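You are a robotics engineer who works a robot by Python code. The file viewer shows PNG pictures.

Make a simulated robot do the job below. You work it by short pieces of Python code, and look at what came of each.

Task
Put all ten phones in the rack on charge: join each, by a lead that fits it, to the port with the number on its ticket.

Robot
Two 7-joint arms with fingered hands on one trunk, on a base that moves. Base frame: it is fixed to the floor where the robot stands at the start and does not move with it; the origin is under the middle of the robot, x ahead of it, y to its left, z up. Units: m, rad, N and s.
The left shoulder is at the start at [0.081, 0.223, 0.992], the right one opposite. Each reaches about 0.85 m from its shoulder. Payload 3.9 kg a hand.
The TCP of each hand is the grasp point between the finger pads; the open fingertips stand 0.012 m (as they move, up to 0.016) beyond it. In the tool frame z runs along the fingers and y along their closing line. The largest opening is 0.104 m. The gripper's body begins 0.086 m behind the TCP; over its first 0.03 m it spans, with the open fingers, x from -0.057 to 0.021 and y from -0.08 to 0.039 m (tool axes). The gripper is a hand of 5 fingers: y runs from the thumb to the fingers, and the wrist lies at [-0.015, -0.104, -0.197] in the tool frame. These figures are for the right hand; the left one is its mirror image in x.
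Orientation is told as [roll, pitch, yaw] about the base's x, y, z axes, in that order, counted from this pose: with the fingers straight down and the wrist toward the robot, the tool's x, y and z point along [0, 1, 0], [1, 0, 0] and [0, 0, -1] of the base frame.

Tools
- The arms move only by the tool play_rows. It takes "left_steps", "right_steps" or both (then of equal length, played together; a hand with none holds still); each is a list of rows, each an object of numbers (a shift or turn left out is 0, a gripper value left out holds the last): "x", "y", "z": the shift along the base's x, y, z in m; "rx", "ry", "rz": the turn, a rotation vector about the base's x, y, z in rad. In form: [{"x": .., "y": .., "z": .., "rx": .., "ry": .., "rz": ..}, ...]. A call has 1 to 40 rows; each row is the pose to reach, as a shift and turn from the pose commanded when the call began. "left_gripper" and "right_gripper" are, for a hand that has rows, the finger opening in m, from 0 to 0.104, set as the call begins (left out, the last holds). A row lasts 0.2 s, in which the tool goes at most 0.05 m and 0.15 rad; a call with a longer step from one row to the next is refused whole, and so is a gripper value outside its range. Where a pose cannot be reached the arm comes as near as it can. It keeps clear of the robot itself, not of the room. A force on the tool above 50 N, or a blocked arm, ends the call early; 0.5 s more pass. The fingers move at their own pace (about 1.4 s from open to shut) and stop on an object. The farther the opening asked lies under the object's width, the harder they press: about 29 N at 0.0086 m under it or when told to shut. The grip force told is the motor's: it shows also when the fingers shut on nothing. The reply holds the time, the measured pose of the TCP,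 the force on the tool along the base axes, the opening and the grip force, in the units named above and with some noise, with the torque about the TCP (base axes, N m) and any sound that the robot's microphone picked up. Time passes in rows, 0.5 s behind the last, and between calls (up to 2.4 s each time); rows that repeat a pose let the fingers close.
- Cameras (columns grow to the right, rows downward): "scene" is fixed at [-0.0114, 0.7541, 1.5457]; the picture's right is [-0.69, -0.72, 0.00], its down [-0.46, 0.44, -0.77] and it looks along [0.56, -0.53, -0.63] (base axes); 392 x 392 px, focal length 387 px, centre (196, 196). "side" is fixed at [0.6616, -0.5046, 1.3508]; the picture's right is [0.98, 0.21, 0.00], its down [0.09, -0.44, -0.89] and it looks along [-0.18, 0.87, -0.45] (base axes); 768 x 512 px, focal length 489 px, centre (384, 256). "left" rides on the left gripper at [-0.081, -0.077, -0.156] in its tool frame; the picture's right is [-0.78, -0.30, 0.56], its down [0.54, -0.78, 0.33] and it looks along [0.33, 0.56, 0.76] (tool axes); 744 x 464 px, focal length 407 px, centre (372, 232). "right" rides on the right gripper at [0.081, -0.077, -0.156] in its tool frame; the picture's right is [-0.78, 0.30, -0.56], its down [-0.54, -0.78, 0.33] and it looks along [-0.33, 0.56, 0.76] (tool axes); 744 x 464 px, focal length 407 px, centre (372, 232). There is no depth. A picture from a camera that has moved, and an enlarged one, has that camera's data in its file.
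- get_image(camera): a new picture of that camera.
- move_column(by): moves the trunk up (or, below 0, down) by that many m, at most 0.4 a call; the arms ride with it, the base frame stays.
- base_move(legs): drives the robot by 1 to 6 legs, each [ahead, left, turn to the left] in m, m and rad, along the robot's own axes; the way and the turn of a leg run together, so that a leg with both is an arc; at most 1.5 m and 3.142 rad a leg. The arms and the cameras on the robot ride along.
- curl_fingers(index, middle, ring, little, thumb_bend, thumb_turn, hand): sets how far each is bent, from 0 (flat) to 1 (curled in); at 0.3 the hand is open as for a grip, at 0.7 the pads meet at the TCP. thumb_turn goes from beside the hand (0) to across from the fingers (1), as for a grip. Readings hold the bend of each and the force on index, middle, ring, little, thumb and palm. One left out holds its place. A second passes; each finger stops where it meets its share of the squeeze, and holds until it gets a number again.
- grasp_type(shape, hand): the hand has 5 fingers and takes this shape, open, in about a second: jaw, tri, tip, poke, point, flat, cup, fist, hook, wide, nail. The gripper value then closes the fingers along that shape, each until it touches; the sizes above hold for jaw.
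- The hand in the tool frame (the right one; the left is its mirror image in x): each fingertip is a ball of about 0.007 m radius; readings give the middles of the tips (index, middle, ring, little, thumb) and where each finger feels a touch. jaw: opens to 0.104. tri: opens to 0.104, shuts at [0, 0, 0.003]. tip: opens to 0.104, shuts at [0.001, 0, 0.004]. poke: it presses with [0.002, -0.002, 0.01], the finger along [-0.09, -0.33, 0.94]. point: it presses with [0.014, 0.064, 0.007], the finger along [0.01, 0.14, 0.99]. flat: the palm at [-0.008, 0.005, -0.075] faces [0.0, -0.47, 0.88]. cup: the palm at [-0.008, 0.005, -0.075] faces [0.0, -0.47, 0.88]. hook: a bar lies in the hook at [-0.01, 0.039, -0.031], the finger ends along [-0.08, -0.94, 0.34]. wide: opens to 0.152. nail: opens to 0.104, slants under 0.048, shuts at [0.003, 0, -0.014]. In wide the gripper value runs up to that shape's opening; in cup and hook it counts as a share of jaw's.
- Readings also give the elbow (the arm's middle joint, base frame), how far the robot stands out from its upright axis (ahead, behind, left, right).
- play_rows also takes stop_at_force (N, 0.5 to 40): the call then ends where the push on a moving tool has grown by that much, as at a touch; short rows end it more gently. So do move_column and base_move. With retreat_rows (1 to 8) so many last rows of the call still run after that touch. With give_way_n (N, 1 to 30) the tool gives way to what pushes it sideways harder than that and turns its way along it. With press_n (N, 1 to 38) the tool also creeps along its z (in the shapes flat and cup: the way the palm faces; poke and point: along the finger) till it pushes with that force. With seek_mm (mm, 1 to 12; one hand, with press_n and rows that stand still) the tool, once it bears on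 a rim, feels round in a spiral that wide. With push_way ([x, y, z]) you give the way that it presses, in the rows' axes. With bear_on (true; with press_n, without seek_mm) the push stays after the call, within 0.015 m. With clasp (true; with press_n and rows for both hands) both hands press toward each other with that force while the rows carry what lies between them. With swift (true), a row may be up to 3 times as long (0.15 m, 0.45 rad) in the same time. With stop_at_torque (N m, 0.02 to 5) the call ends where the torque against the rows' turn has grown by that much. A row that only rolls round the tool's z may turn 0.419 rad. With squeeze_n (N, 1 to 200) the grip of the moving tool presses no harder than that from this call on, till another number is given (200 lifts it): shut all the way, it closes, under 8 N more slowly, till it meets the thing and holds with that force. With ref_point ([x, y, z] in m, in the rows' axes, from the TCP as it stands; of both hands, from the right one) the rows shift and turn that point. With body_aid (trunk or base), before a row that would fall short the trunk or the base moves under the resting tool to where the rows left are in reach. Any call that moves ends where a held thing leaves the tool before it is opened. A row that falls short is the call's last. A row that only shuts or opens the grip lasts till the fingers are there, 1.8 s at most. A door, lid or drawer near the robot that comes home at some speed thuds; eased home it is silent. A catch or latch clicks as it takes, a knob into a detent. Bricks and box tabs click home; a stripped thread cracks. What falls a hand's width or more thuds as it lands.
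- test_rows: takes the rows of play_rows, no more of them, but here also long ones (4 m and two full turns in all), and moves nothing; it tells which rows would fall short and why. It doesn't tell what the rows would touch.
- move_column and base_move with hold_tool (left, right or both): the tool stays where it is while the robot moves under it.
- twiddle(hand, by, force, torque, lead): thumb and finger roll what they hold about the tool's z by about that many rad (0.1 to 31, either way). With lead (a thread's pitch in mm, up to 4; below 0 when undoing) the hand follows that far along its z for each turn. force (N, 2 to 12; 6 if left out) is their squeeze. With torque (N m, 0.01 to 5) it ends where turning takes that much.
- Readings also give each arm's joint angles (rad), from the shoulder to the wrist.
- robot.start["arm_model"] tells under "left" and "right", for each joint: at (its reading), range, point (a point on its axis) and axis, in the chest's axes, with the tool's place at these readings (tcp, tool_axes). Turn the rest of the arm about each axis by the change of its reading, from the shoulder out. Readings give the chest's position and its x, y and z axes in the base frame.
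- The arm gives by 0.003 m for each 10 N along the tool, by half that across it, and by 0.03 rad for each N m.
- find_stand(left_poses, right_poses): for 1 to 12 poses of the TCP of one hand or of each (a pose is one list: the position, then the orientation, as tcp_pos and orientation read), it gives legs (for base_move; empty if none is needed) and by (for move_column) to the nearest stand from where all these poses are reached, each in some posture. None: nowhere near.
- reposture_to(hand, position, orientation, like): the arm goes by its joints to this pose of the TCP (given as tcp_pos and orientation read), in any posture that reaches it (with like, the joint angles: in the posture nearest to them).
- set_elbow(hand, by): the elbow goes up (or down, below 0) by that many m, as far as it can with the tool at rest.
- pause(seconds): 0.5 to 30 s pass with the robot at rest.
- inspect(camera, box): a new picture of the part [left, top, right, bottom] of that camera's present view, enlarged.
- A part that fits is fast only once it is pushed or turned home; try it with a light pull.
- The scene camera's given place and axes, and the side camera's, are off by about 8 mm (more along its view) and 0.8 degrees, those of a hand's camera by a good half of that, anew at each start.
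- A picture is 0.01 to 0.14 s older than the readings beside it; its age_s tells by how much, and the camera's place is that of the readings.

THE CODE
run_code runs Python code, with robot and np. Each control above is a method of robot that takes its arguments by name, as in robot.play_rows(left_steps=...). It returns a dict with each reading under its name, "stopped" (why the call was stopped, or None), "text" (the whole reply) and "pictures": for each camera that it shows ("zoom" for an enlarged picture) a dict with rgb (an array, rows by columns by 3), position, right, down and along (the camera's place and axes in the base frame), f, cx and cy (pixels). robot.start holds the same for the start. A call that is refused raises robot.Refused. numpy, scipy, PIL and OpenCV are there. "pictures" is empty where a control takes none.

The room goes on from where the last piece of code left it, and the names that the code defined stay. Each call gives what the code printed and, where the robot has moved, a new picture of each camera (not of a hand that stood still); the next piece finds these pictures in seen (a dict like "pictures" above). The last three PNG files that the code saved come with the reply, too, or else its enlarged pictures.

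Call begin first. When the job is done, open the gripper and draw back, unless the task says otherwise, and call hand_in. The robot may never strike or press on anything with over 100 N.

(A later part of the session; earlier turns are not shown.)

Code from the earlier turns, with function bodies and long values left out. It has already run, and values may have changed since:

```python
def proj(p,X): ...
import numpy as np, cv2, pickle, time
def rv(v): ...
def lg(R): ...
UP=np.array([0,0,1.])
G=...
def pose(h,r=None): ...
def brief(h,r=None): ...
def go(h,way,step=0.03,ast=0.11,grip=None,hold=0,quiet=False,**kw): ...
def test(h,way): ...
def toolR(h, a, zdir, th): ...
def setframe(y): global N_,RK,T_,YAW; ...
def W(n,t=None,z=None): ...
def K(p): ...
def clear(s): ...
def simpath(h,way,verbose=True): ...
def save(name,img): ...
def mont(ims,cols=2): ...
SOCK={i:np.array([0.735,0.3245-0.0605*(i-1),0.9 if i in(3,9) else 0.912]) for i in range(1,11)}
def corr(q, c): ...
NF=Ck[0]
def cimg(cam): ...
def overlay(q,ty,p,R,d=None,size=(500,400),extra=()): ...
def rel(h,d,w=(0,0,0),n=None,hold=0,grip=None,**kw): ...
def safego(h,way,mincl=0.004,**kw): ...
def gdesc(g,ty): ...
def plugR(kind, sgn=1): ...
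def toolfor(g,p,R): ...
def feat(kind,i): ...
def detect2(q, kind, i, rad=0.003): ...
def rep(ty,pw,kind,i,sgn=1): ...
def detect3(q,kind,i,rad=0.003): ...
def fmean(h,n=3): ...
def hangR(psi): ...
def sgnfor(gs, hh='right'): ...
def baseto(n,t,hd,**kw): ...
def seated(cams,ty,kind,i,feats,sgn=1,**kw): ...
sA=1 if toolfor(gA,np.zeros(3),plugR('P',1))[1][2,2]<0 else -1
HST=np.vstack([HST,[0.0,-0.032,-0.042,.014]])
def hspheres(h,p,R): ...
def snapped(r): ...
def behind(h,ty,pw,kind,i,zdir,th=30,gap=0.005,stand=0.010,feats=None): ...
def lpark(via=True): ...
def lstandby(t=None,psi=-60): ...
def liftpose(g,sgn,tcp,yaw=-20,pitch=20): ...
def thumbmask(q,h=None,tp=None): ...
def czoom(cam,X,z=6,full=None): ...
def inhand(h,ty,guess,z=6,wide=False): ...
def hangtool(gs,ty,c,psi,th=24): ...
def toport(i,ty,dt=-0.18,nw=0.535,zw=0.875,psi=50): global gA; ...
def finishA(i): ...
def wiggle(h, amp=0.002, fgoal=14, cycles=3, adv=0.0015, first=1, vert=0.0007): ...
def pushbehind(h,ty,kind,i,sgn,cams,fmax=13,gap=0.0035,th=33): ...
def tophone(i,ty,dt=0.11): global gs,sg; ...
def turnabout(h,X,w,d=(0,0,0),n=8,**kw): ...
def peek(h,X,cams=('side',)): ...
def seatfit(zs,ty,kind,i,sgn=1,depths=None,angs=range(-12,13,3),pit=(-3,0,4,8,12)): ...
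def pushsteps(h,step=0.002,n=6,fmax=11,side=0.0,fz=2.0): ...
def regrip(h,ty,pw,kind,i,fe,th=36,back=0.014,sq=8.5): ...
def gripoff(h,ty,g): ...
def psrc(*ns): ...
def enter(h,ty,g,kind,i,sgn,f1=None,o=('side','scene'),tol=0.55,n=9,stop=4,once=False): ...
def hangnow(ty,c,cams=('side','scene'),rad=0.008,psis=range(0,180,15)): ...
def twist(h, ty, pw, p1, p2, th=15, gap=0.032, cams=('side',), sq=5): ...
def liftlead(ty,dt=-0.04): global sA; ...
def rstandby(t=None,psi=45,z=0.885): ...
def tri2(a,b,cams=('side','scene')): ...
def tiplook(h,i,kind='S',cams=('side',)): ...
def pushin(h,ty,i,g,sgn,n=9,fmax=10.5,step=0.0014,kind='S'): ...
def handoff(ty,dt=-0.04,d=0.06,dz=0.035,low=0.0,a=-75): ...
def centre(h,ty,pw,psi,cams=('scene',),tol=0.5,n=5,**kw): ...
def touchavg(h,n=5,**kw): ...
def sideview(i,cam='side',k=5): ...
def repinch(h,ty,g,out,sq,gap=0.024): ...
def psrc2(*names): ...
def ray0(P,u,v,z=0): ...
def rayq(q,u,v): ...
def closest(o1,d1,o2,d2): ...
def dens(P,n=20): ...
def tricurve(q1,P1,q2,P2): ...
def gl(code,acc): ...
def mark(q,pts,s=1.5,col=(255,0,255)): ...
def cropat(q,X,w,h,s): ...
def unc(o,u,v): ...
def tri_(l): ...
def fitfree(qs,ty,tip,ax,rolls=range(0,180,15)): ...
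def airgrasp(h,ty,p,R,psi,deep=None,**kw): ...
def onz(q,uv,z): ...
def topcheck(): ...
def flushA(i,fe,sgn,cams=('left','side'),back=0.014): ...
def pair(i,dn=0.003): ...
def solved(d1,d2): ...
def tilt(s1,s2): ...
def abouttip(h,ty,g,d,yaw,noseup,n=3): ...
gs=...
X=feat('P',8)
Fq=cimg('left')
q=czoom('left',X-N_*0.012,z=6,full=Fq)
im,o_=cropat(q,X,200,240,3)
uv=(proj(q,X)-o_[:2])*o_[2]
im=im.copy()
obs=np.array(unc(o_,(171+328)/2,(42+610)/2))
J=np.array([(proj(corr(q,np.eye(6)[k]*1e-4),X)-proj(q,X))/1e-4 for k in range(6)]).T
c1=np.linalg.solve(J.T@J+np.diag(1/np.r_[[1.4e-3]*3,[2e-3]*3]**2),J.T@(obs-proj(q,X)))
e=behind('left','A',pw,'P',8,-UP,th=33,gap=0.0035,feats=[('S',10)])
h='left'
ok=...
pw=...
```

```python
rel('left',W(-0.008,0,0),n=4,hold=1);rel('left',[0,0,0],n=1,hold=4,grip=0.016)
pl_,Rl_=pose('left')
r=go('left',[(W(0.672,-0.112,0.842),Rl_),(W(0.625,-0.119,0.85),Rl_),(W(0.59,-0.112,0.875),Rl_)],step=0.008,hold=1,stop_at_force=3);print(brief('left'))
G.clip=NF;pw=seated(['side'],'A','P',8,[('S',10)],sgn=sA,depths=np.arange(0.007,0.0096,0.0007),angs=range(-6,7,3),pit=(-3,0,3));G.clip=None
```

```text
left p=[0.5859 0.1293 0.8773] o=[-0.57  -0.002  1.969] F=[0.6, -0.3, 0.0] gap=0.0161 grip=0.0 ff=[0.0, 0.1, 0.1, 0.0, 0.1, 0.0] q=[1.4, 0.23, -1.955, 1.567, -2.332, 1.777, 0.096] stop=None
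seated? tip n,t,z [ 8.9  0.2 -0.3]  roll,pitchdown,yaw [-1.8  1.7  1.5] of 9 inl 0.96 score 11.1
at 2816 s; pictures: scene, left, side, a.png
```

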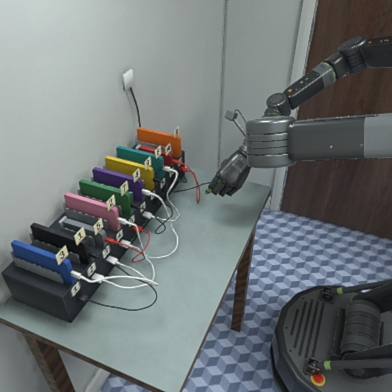

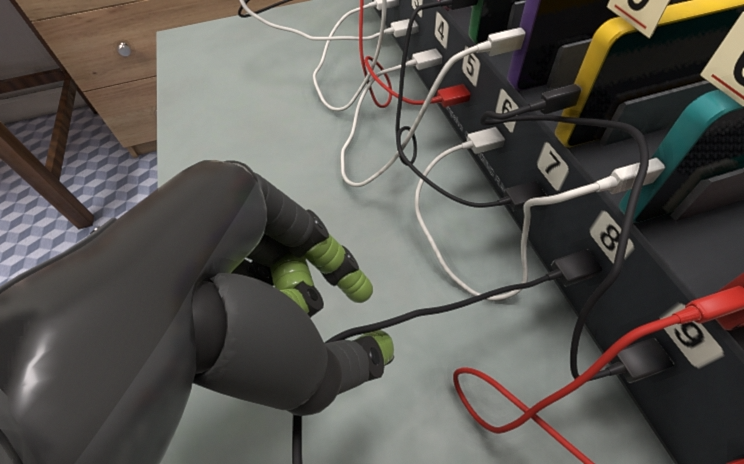

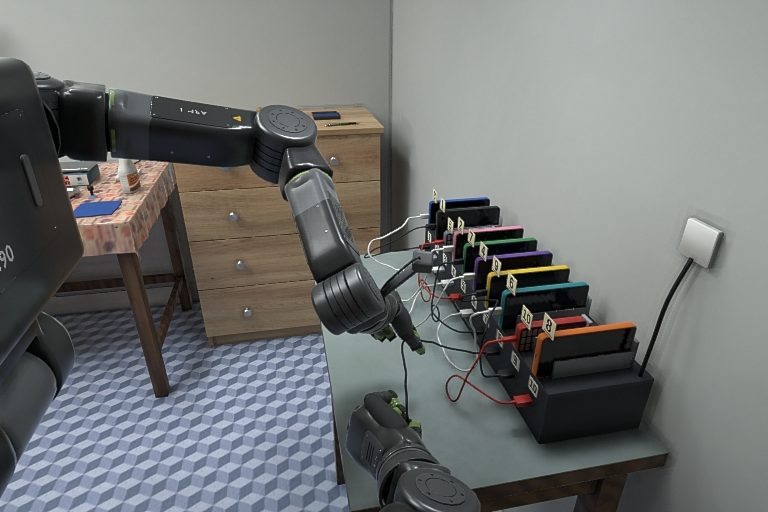

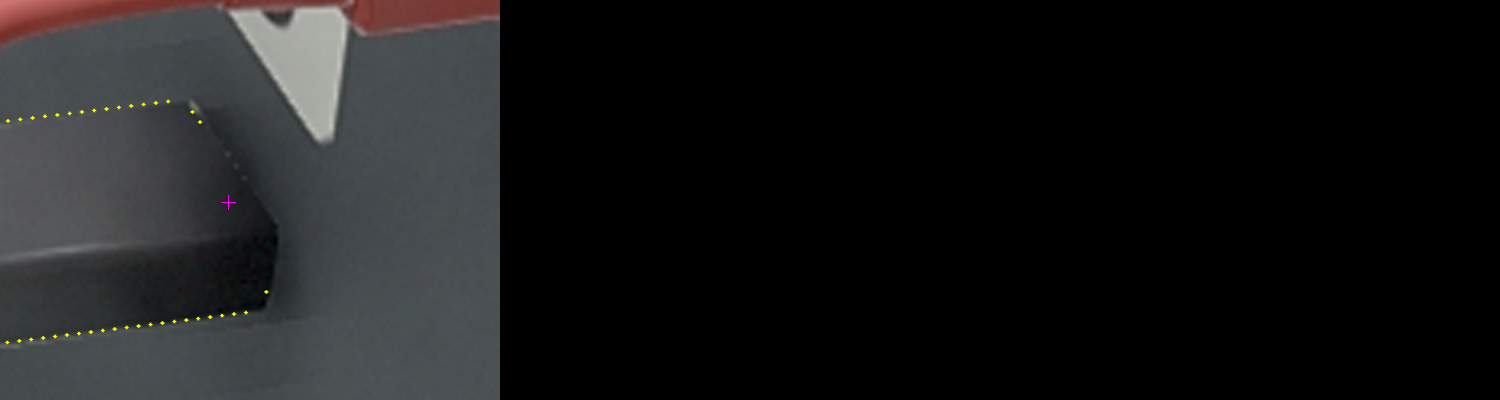

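```python
r=rel('left',W(0.0,-0.005,0.06),n=8,hold=1,stop_at_force=2);print(brief('left'));print(brief('right'))
```

```text
! ["stopped in row 8 (left hand): the force on the tool changed by as much as was asked; the commanded pose now lies on the row's line, as far along as the tool got"]
left p=[0.587  0.1255 0.9251] o=[-0.571 -0.002  1.969] F=[1.7, -0.5, -2.4] gap=0.0166 grip=0.1 ff=[0.0, 0.1, 0.1, 0.0, 0.1, 0.0] q=[1.55, 0.225, -1.981, 1.642, -2.192, 1.792, 0.112] stop=stopped in row 8 (left hand): the force on the tool changed by as much as was asked; the commanded pose now lies on the row's line, as far along as the tool got
right p=[ 0.5978 -0.0532  0.8822] o=[-1.15   0.002  2.85 ] F=[-1.6, 0.9, -0.5] gap=0.0011 grip=5.0 ff=[5.7, 0.0, 0.0, 0.1, 5.3, 0.1] q=[1.117, 0.808, -1.691, 1.557, -0.321, 0.668, -0.047] stop=stopped in row 8 (left hand): the force on the tool changed by as much as was asked; the commanded pose now lies on the row's line, as far along as the tool got
at 2818 s; pictures: scene, left, side
```

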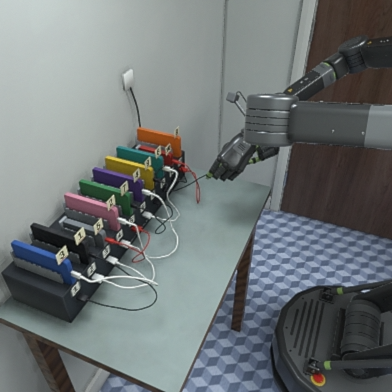

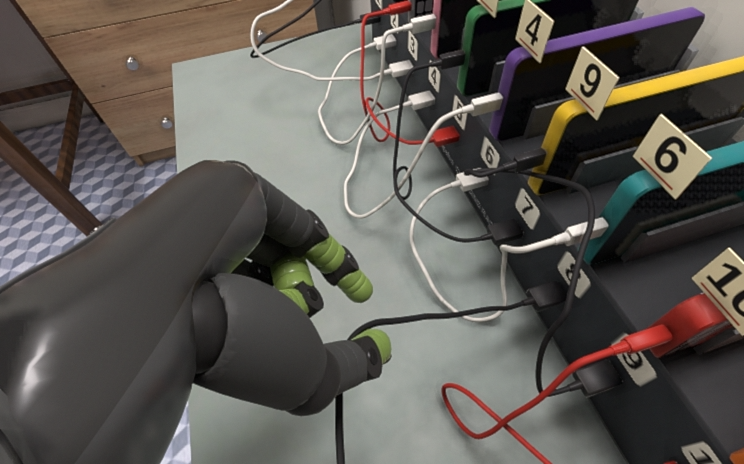

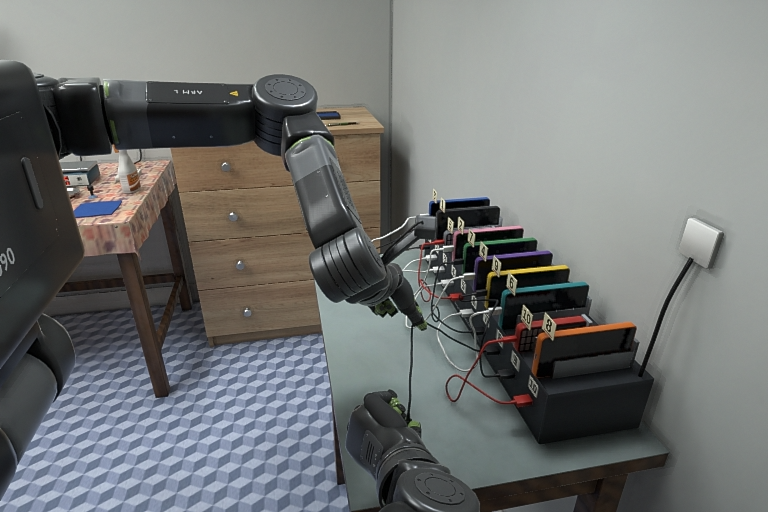

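```python
r=rel('left',W(0.008,-0.004,-0.02),n=4,hold=4,grip=0.06);print(brief('left'));print(brief('right'))
qa=czoom('side',pose('left')[0],z=4);save('a.png',qa['rgb'])
g_,zq,pw,inf=inhand('right','M',gs,wide=True);print(gripoff('right','M',g_),inf['inl'])
```

```text
left p=[0.5967 0.1254 0.906 ] o=[-0.571 -0.002  1.969] F=[-0.05, 0.12, -0.04] gap=0.0609 grip=0.1 ff=[0.0, 0.1, 0.0, 0.0, 0.0, 0.1] q=[1.515, 0.201, -2.0, 1.578, -2.215, 1.756, 0.103] stop=None
right p=[ 0.5978 -0.0534  0.8819] o=[-1.15   0.002  2.85 ] F=[0.19, 0.05, -0.43] gap=0.0011 grip=4.9 ff=[5.5, 0.1, 0.0, 0.0, 5.6, 0.1] q=[1.117, 0.808, -1.691, 1.555, -0.321, 0.668, -0.047] stop=None
pinch 14.4 mm behind the front, plug 0.6 mm outward, theta 22, yaw -3 0.7789473684210526
at 2820 s; pictures: scene, left, side, a.png
```

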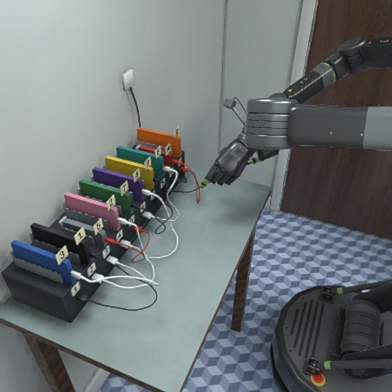

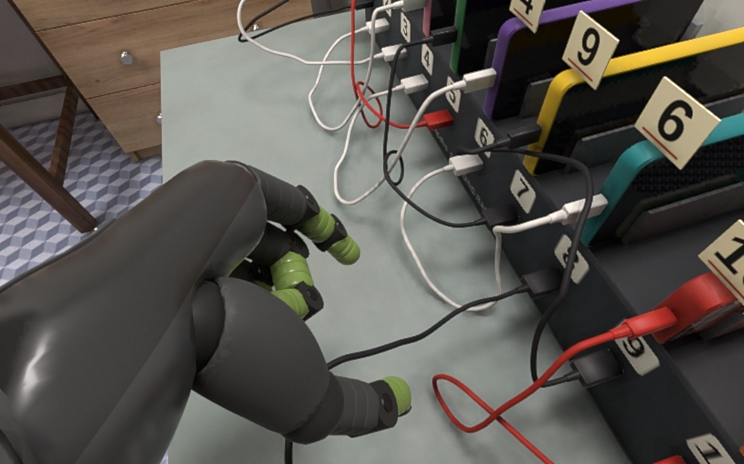

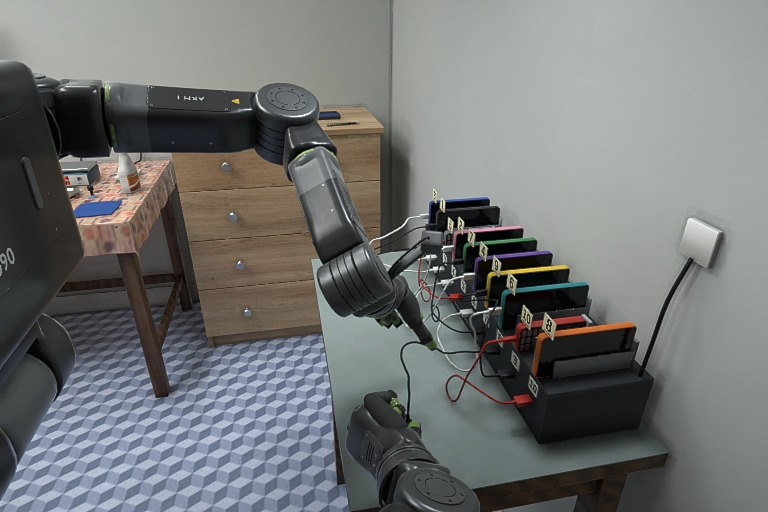

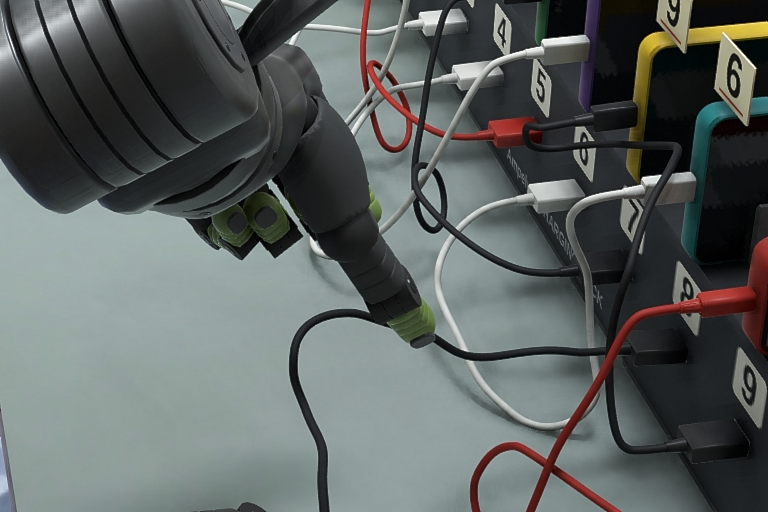

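```python
gs=g_
r=rel('left',W(0.0,0,0.07),n=7,hold=1,stop_at_force=2);print(brief('left'))
if not r['stopped']:
    lpark(via=False);rel('left',[0,0,0],n=1,hold=2,grip=0.028)
    gs,zq,pw,inf=inhand('right','M',gs,wide=True);print(gripoff('right','M',gs),gdesc(gs,'M'),inf['inl'])
```

```text
left p=[0.5968 0.1264 0.9752] o=[-0.57  -0.002  1.969] F=[0.4, 0.0, 0.2] gap=0.0609 grip=0.1 ff=[0.0, 0.1, 0.0, 0.0, 0.0, 0.0] q=[1.67, 0.229, -1.969, 1.665, -2.091, 1.805, 0.073] stop=None
pinch 15.2 mm behind the front, plug 0.7 mm outward, theta 14, yaw -5 c(tool) [ 5.  -1.9  5.5] axis [ 0.965 -0.096  0.245] y [-0.248 -0.015  0.969] 0.75
at 2828 s; pictures: scene, left, side, 5810_zoom.png
```

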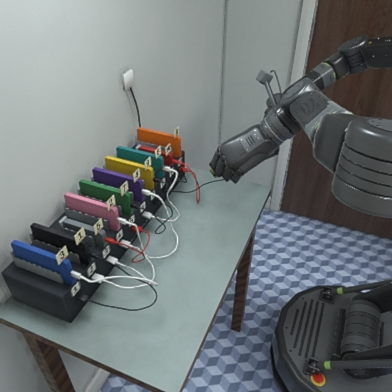

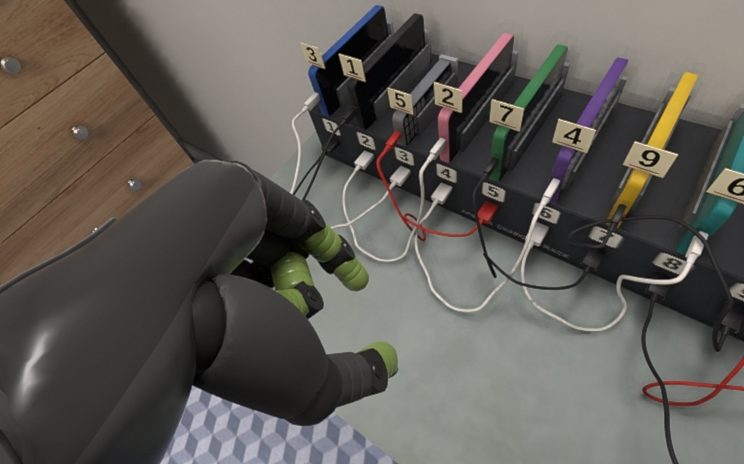

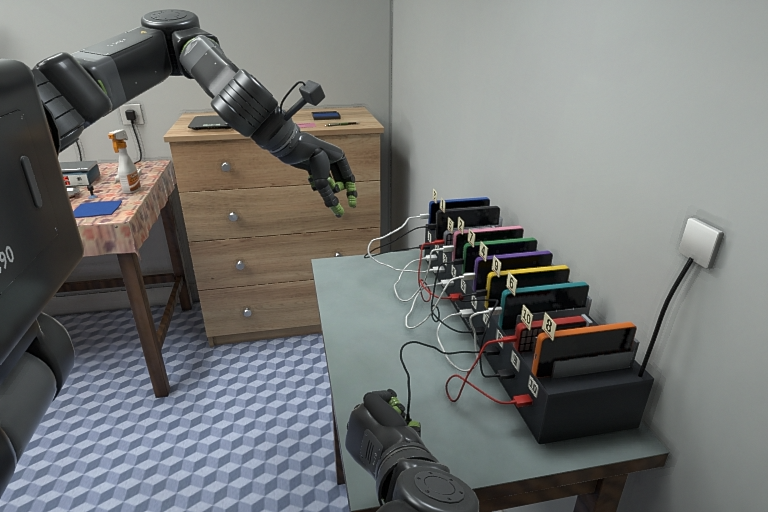

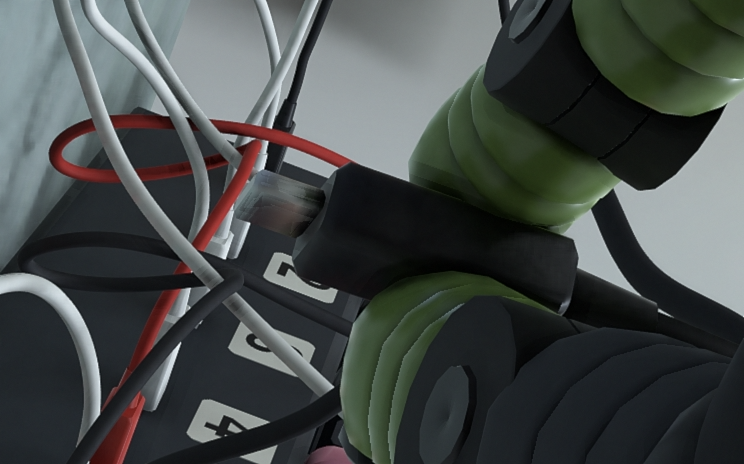

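```python
pr_,Rr_=pose('right')
for th in (30,36,42,48):
    Rg=toolR('right',hangR(-10),-UP,th);p_=W(0.575,-0.235,0.80);c_=clear(hspheres('right',p_,Rg));print(th,round(float(c_.min()),4),int(c_.argmin()))
Rg=toolR('right',hangR(-10),-UP,42)
way=[(W(0.55,-0.27,0.92),rv(lg(Rg@Rr_.T)*0.5)@Rr_),(W(0.575,-0.245,0.90),Rg),(W(0.575,-0.245,0.805),Rg)]
print(test('right',way)[:100]);res=simpath('right',way);print(HST)
```

```text
30 0.01 0
36 0.0102 0
42 0.0104 0
48 0.0106 0
every row is in reach
right fingertips at the last pose, as now bent (base frame): [[0.632, -0.005, 
sim maxerr 0.000 minmarg 0.16 clear 0.015 other 0.084 [ 1.25 -0.24 -2.18  1.02 -2.18  1.71  0.38]
[[ 0.      0.012   0.003   0.0085]
 [ 0.     -0.012   0.003   0.0085]
 [-0.011   0.02   -0.032   0.008 ]
 [-0.028   0.02   -0.039   0.008 ]
 [-0.044   0.02   -0.046   0.008 ]
 [ 0.003   0.026  -0.014   0.009 ]
 [ 0.     -0.022  -0.018   0.011 ]
 [-0.02    0.005  -0.085   0.034 ]
 [-0.018  -0.04   -0.12    0.038 ]
 [ 0.003  -0.04   -0.075   0.02  ]
 [-0.015  -0.075  -0.16    0.042 ]
 [-0.015  -0.104  -0.197   0.05  ]
 [ 0.085  -0.0837 -0.1651  0.019 ]
 [ 0.007   0.05   -0.04    0.009 ]
 [ 0.008   0.035  -0.08    0.012 ]
 [ 0.     -0.032  -0.042   0.014 ]]
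at 2828 s; pictures: scene, side
```

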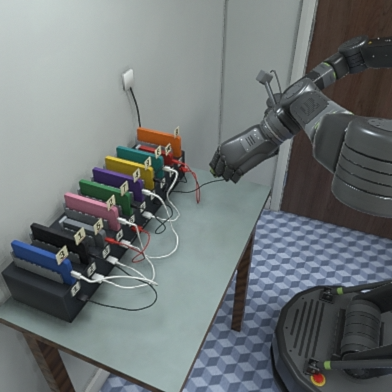

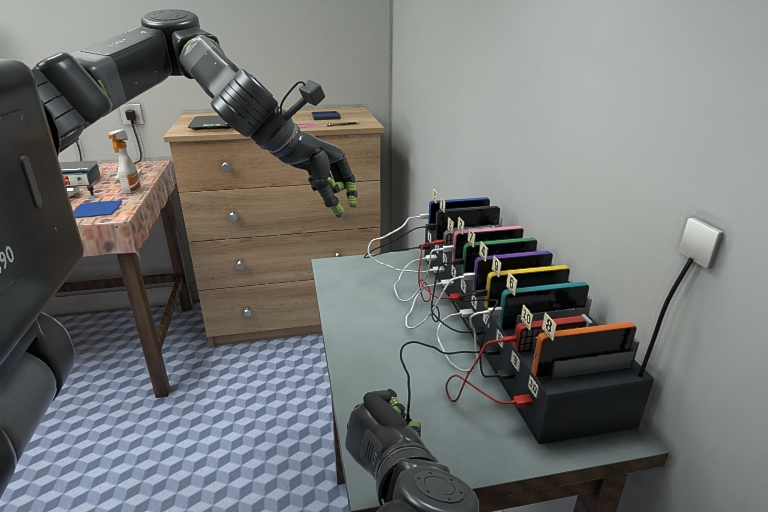

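```python
baseto(0.075,-0.12,0,hold_tool='right')
pr_,Rr_=pose('right');Rg=toolR('right',hangR(0),-UP,42)
way=[(W(0.555,-0.27,0.91),rv(lg(Rg@Rr_.T)*0.5)@Rr_),(W(0.585,-0.245,0.90),Rg)]
r=safego('right',way,ast=0.08,hold=2);print(brief('right'))
gs,zq,pw,inf=inhand('right','M',gs,wide=True);print(gripoff('right','M',gs),gdesc(gs,'M'),inf['inl'])
qa=czoom('side',pose('right')[0],z=5);save('a.png',mont([cv2.resize(overlay(zq,'M',*pw,size=(500,400)),(640,512)),qa['rgb']],2))
```

```text
base [ 0.075 -0.118 -0.141] None []
right p=[0.6344 0.004  0.8971] o=[ 0.729 -0.002 -1.171] F=[0.03, 0.28, 0.05] gap=0.0 grip=5.4 ff=[5.9, 0.0, 0.0, 0.0, 5.9, 0.0] q=[1.574, 0.195, -2.19, 1.696, -2.262, 1.703, 0.374] stop=None
pinch 14.8 mm behind the front, plug 1.0 mm outward, theta 15, yaw -6 c(tool) [ 4.5 -1.5  5.7] axis [ 0.962 -0.102  0.252] y [-0.256 -0.025  0.966] 0.9743589743589743
at 2839 s; pictures: scene, right, left, side, a.png
```

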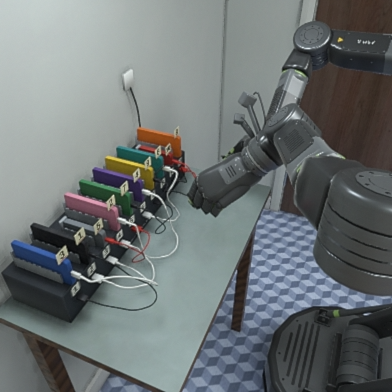

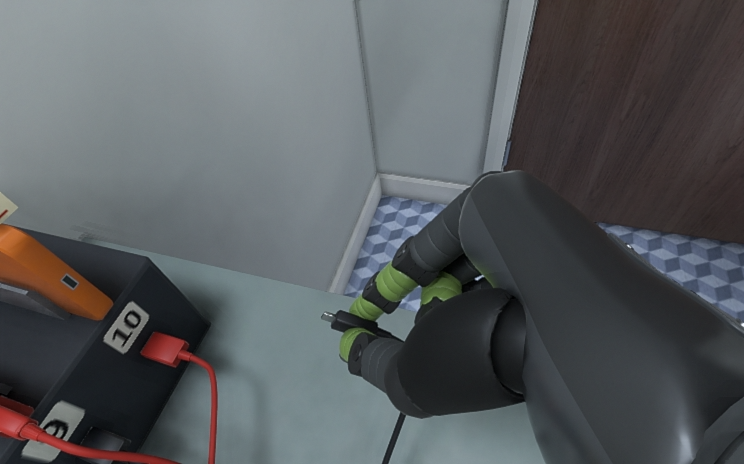

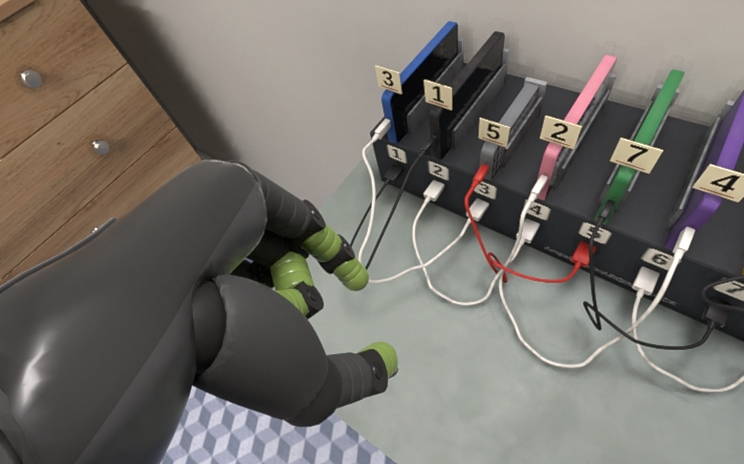

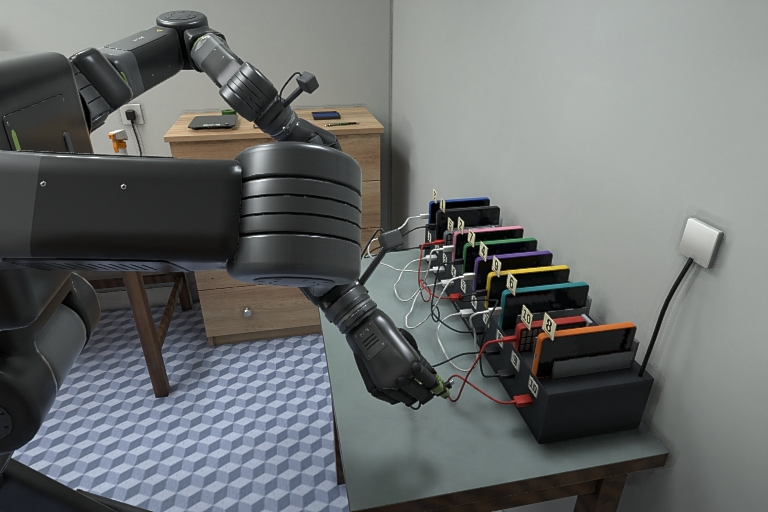

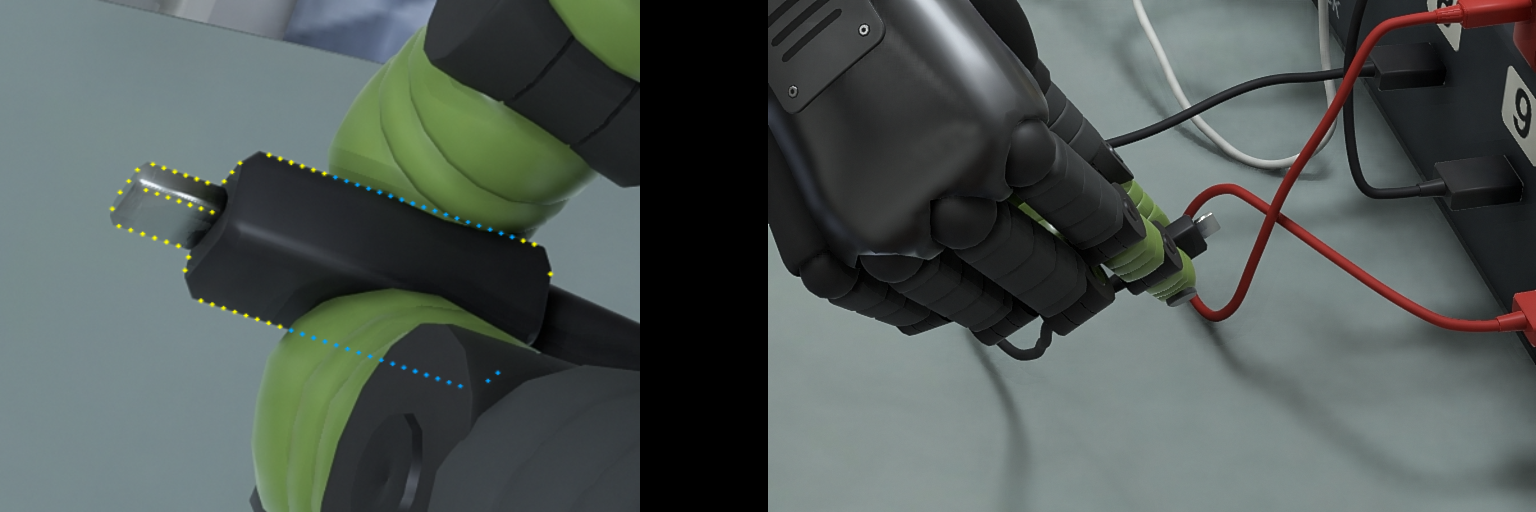

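```python
ims=[]
for z_ in (0.84,0.82,0.805,0.797):
    pr_,Rr_=pose('right');r=rel('right',UP*(z_-pr_[2]),n=max(3,int((pr_[2]-z_)/0.008)),hold=4,stop_at_force=2.5)
    gs,zq,pw,inf=inhand('right','M',gs,wide=True);print(z_,round(pose('right')[0][2],4),gripoff('right','M',gs),round(inf['inl'],2),np.round(r['right_contact_force'],1),r['right_finger forces'])
    ims.append(cv2.resize(czoom('side',pose('right')[0],z=6)['rgb'],(600,400)))
    if r['stopped'] or np.degrees(np.arcsin(gs[1][2,0]))>36:break
save('a.png',mont(ims,2))
```

```text
0.84 0.8415 pinch 15.1 mm behind the front, plug 0.8 mm outward, theta 15, yaw -4 0.97 [-0.6 -0.3 -0.1] [6.0, 0.1, 0.0, 0.0, 6.1, 0.0]
0.82 0.821 pinch 15.1 mm behind the front, plug 0.6 mm outward, theta 16, yaw -4 0.99 [-0.2  0.5  0.9] [6.1, 0.1, 0.0, 0.0, 6.1, 0.0]
0.805 0.8029 pinch 15.0 mm behind the front, plug 0.7 mm outward, theta 16, yaw -4 0.92 [-0.2  0.8 -0.7] [5.6, 0.1, 0.0, 0.0, 5.7, 0.1]
0.797 0.7983 pinch 15.0 mm behind the front, plug 0.5 mm outward, theta 16, yaw -4 0.96 [ 0.  -0.3  0.5] [5.6, 0.0, 0.1, 0.0, 5.6, 0.0]
at 2847 s; pictures: scene, right, side, a.png
```

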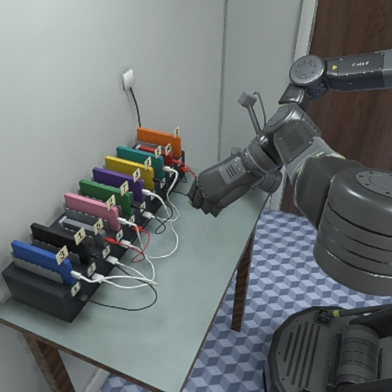

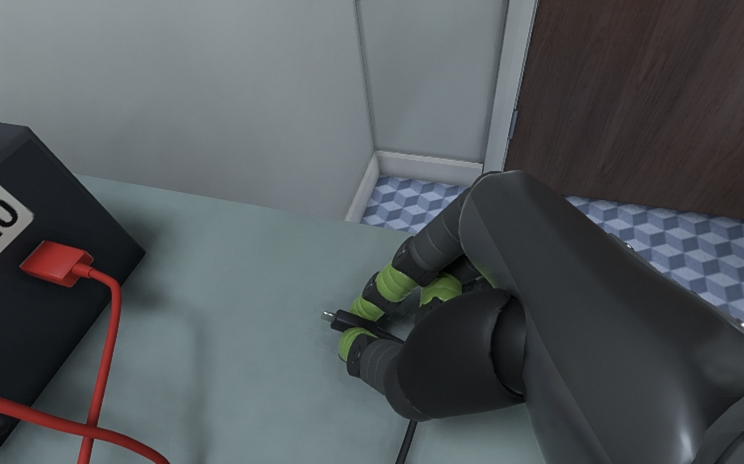

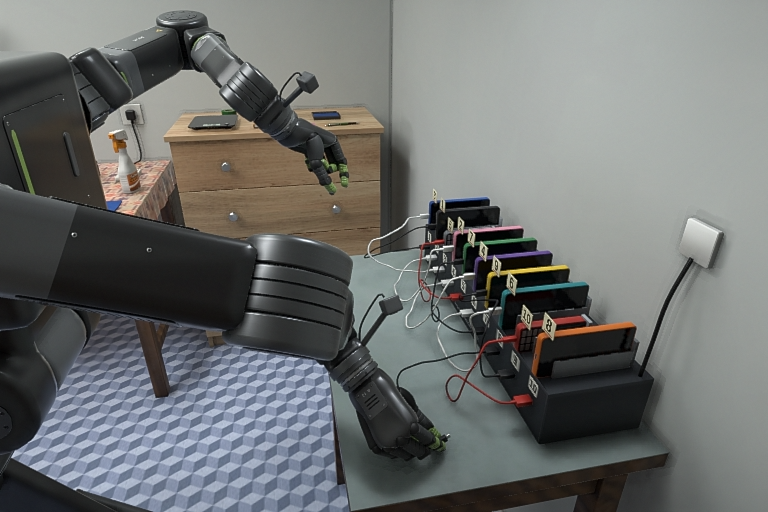

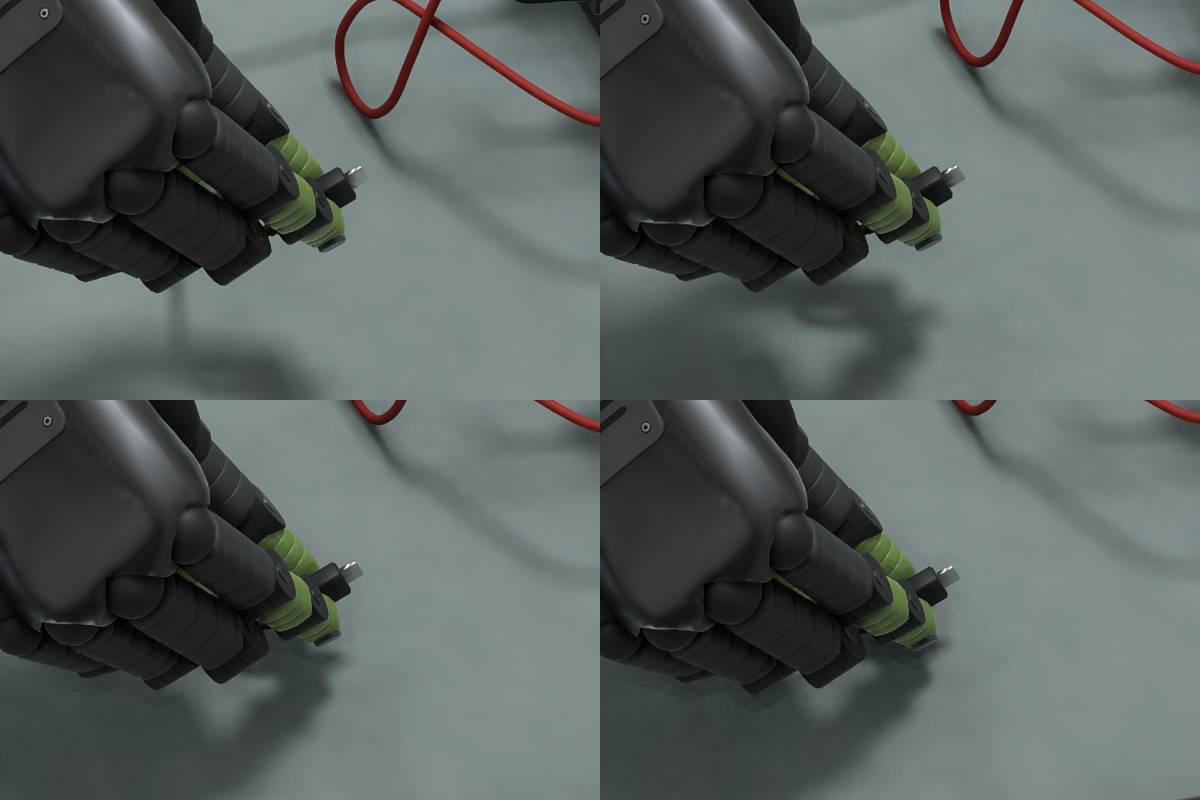

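```python
ims=[]
for sq in (2.5,1.5,1.0):
    r=rel('right',[0,0,0],n=1,hold=8,squeeze_n=sq)
    gs,zq,pw,inf=inhand('right','M',gs,wide=True);print(sq,gripoff('right','M',gs),round(inf['inl'],2),r['right_finger forces'][::4],r['right_fingertips'][::4])
    ims.append(overlay(zq,'M',*pw,size=(500,400)))
    if np.degrees(np.arcsin(gs[1][2,0]))>28:break
save('a.png',mont(ims,3))
```

```text
2.5 pinch 14.7 mm behind the front, plug 0.4 mm outward, theta 17, yaw -4 1.0 [3.7, 3.7] [[0.0015, 0.006, 0.0049], [-0.0004, -0.0108, 0.0027]]
1.5 pinch 14.8 mm behind the front, plug 0.7 mm outward, theta 18, yaw -5 0.99 [2.6, 2.7] [[0.0015, 0.006, 0.0049], [0.0004, -0.0118, 0.0026]]
1.0 pinch 14.6 mm behind the front, plug 0.8 mm outward, theta 18, yaw -5 1.0 [3.3, 3.2] [[0.0014, 0.0047, 0.0046], [0.0005, -0.0129, 0.0033]]
at 2853 s; pictures: scene, side, a.png
```

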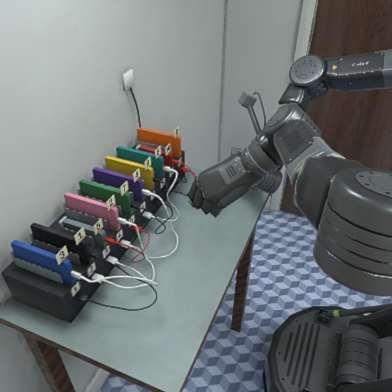

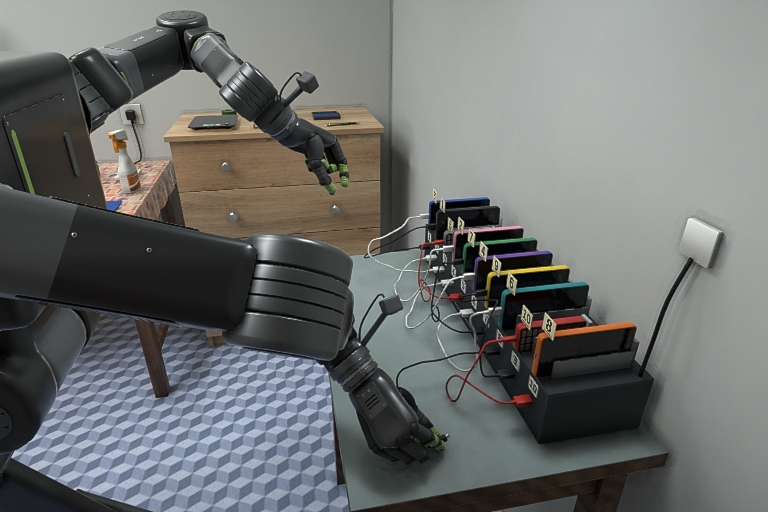

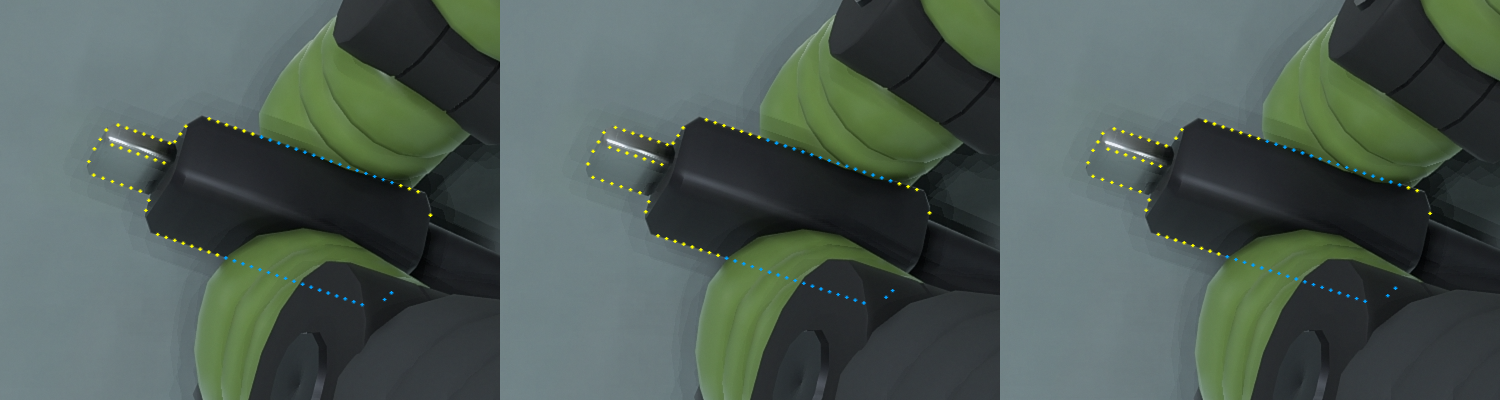

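```python
ims=[]
r=rel('right',UP*0.006,-T_*np.radians(9),n=4,hold=1,squeeze_n=3)
for k in range(3):
    r=rel('right',-UP*0.005,n=6,hold=2,stop_at_force=2)
    gs,zq,pw,inf=inhand('right','M',gs,wide=True);print(round(pose('right')[0][2],4),gripoff('right','M',gs),round(inf['inl'],2),np.round(fmean('right'),1),r['right_finger forces'],r.get('right_touch'))
    ims.append(cv2.resize(czoom('side',pose('right')[0],z=6)['rgb'],(600,400)))
    if r['stopped'] or np.degrees(np.arcsin(gs[1][2,0]))>32:break
save('a.png',mont(ims,3))
```

```text
0.8 pinch 15.0 mm behind the front, plug 0.7 mm outward, theta 18, yaw -5 1.0 [ 0.3 -0.2  0.2] [4.1, 0.0, 0.0, 0.0, 4.0, 0.0] [[0.0017, 0.0005, 0.0043], None, None, None, [0.0013, -0.0054, 0.0046]]
0.7937 pinch 15.0 mm behind the front, plug 1.0 mm outward, theta 19, yaw -5 0.97 [0.3 0.  0.1] [4.1, 0.0, 0.0, 0.0, 4.1, 0.1] [[0.0018, 0.0011, 0.0037], None, None, None, [0.0013, -0.0056, 0.0038]]
  ! ["stopped in row 6 (right hand): the force on the tool changed by as much as was asked; the commanded pose now lies on the row's line, as far along as the tool got"]
0.7932 pinch 15.0 mm behind the front, plug 1.1 mm outward, theta 21, yaw -5 0.9 [0.3 0.2 1.1] [4.0, 0.1, 0.0, 0.9, 4.1, 0.0] [[0.0021, 0.0012, 0.0038], None, None, [-0.05, 0.0135, -0.0401], [0.0012, -0.0059, 0.0045]]
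at 2861 s; pictures: scene, right, side, a.png
```

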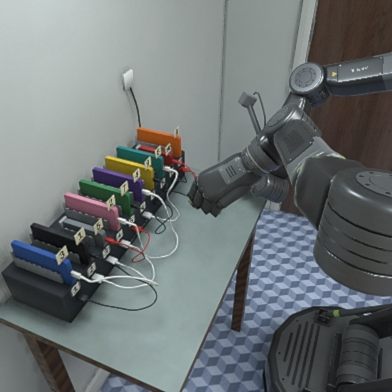

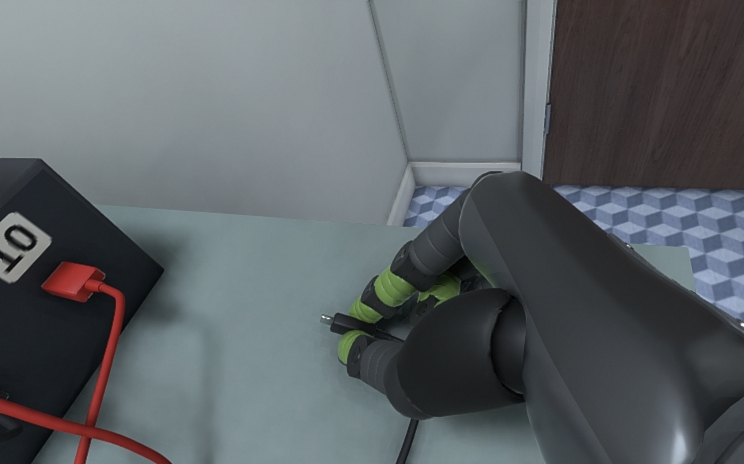

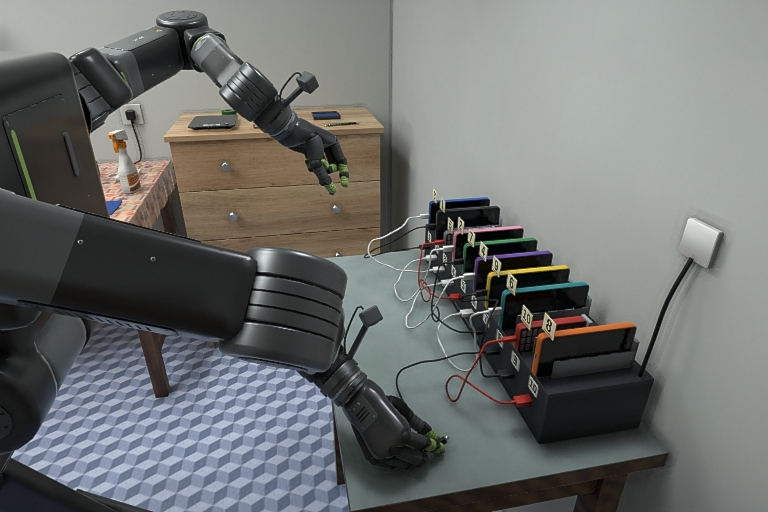

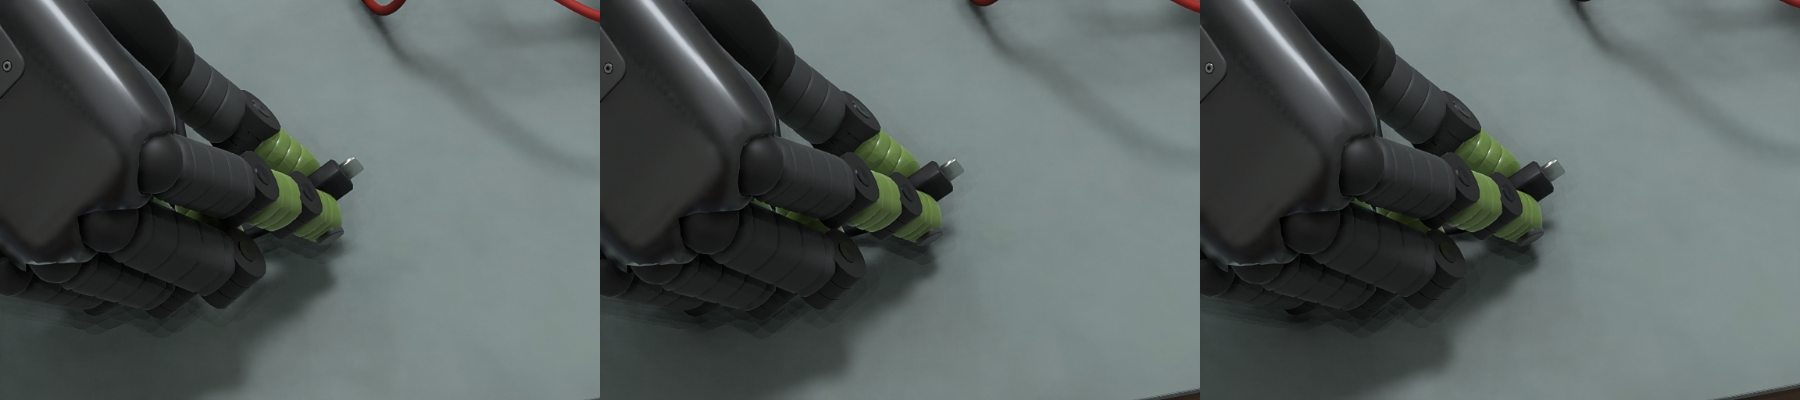

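```python
rel('right',UP*0.012,n=3,hold=1,squeeze_n=6)
gs,zq,pw,inf=inhand('right','M',gs,wide=True);print(gripoff('right','M',gs),round(inf['inl'],2));sg=sgnfor(gs)
Rin=toolfor(gs,feat('S',10),plugR('S',sg));pr_,Rr_=pose('right')
way=[(pr_+W(0.005,0,0.09),rv(lg(Rin[1]@Rr_.T)*0.6)@Rr_),toolfor(gs,feat('S',10)+W(-0.085,-0.01,0.012),plugR('S',sg)),toolfor(gs,feat('S',10)-N_*0.04,plugR('S',sg))]
res=simpath('right',way+[Rin]);print(test('right',way+[Rin])[:60],np.round(res[-4:,2],4))
if res[:,2].min()>-0.001:
    r=safego('right',way,ast=0.08,hold=1);print(brief('right'))
    G.c1=np.zeros(6);G.only=0.0015;G.clip=SOCK[10][0]
    gs,zq,pw,inf=inhand('right','M',gs,wide=True);print(gripoff('right','M',gs),round(inf['inl'],2),rep('M',pw,'S',10,sg))
```

```text
pinch 14.8 mm behind the front, plug 1.4 mm outward, theta 18, yaw -2 0.96
sim maxerr 0.000 minmarg 0.28 clear 0.006 other 0.190 [ 1.47 -0.12 -1.97  0.6  -2.    1.57 -0.62]
every row is in reach
right fingertips at the last pose, as  [0.0686 0.0461 0.0261 0.0061]
right p=[0.709  0.0594 0.9165] o=[ 0.326 -0.04  -1.199] F=[0.1, 0.4, -0.4] gap=0.0001 grip=5.7 ff=[6.7, 0.0, 0.0, 0.0, 6.9, 0.0] q=[1.539, 0.016, -2.002, 0.972, -1.965, 1.641, -0.412] stop=None
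pinch 15.0 mm behind the front, plug 1.5 mm outward, theta 16, yaw -5 0.95 tip n,t,z [-32.3   1.4   1.3]  roll,pitchdown,yaw [-0.8 -2.   3.2]
at 2865 s; pictures: scene, right, side, 5875_zoom.png, 5880_zoom.png
```

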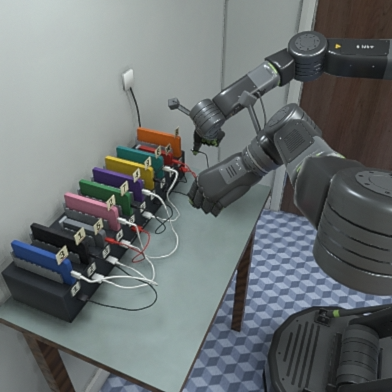

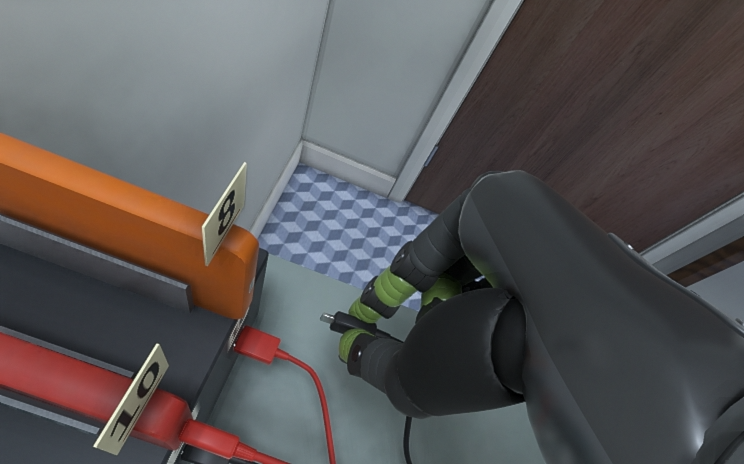

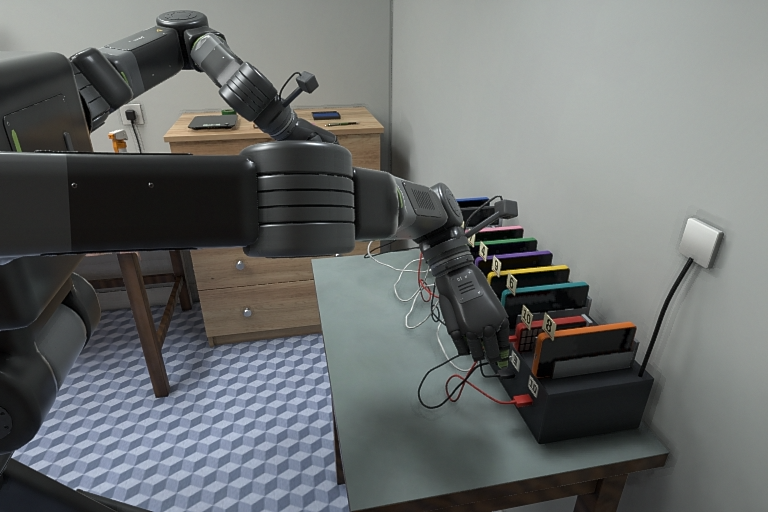

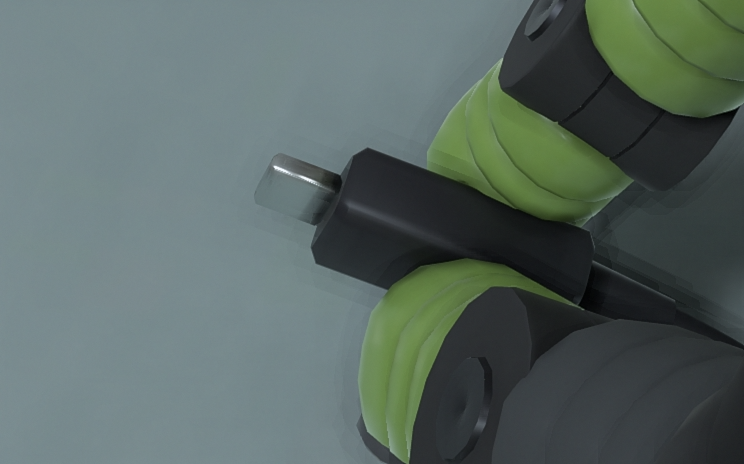

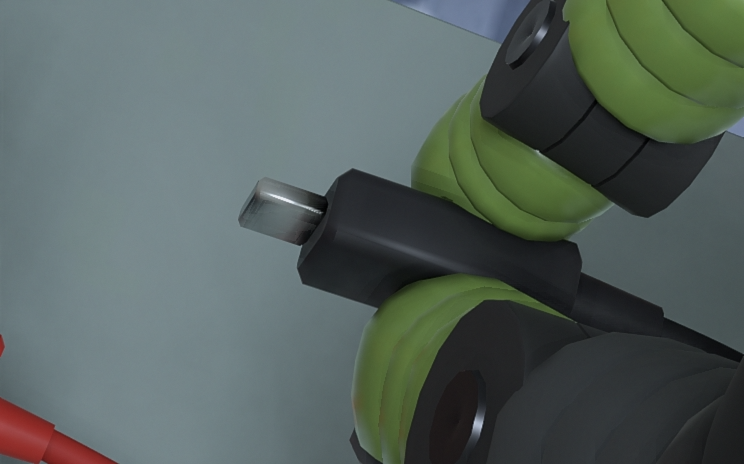

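```python
X=feat('S',10);qa=czoom('side',X-N_*0.02,z=6);qb=czoom('scene',X-N_*0.02,z=6);qq=czoom('right',X-N_*0.02,z=4)
A1,o1=cropat(qa,X-N_*0.02,300,250,2);A2,o2=cropat(qb,X-N_*0.02,150,125,4)
save('a.png',np.hstack([A1,A2]));save('b.png',mark(qq,[X],1))
```

```text
at 2865 s; pictures: a.png, b.png
```

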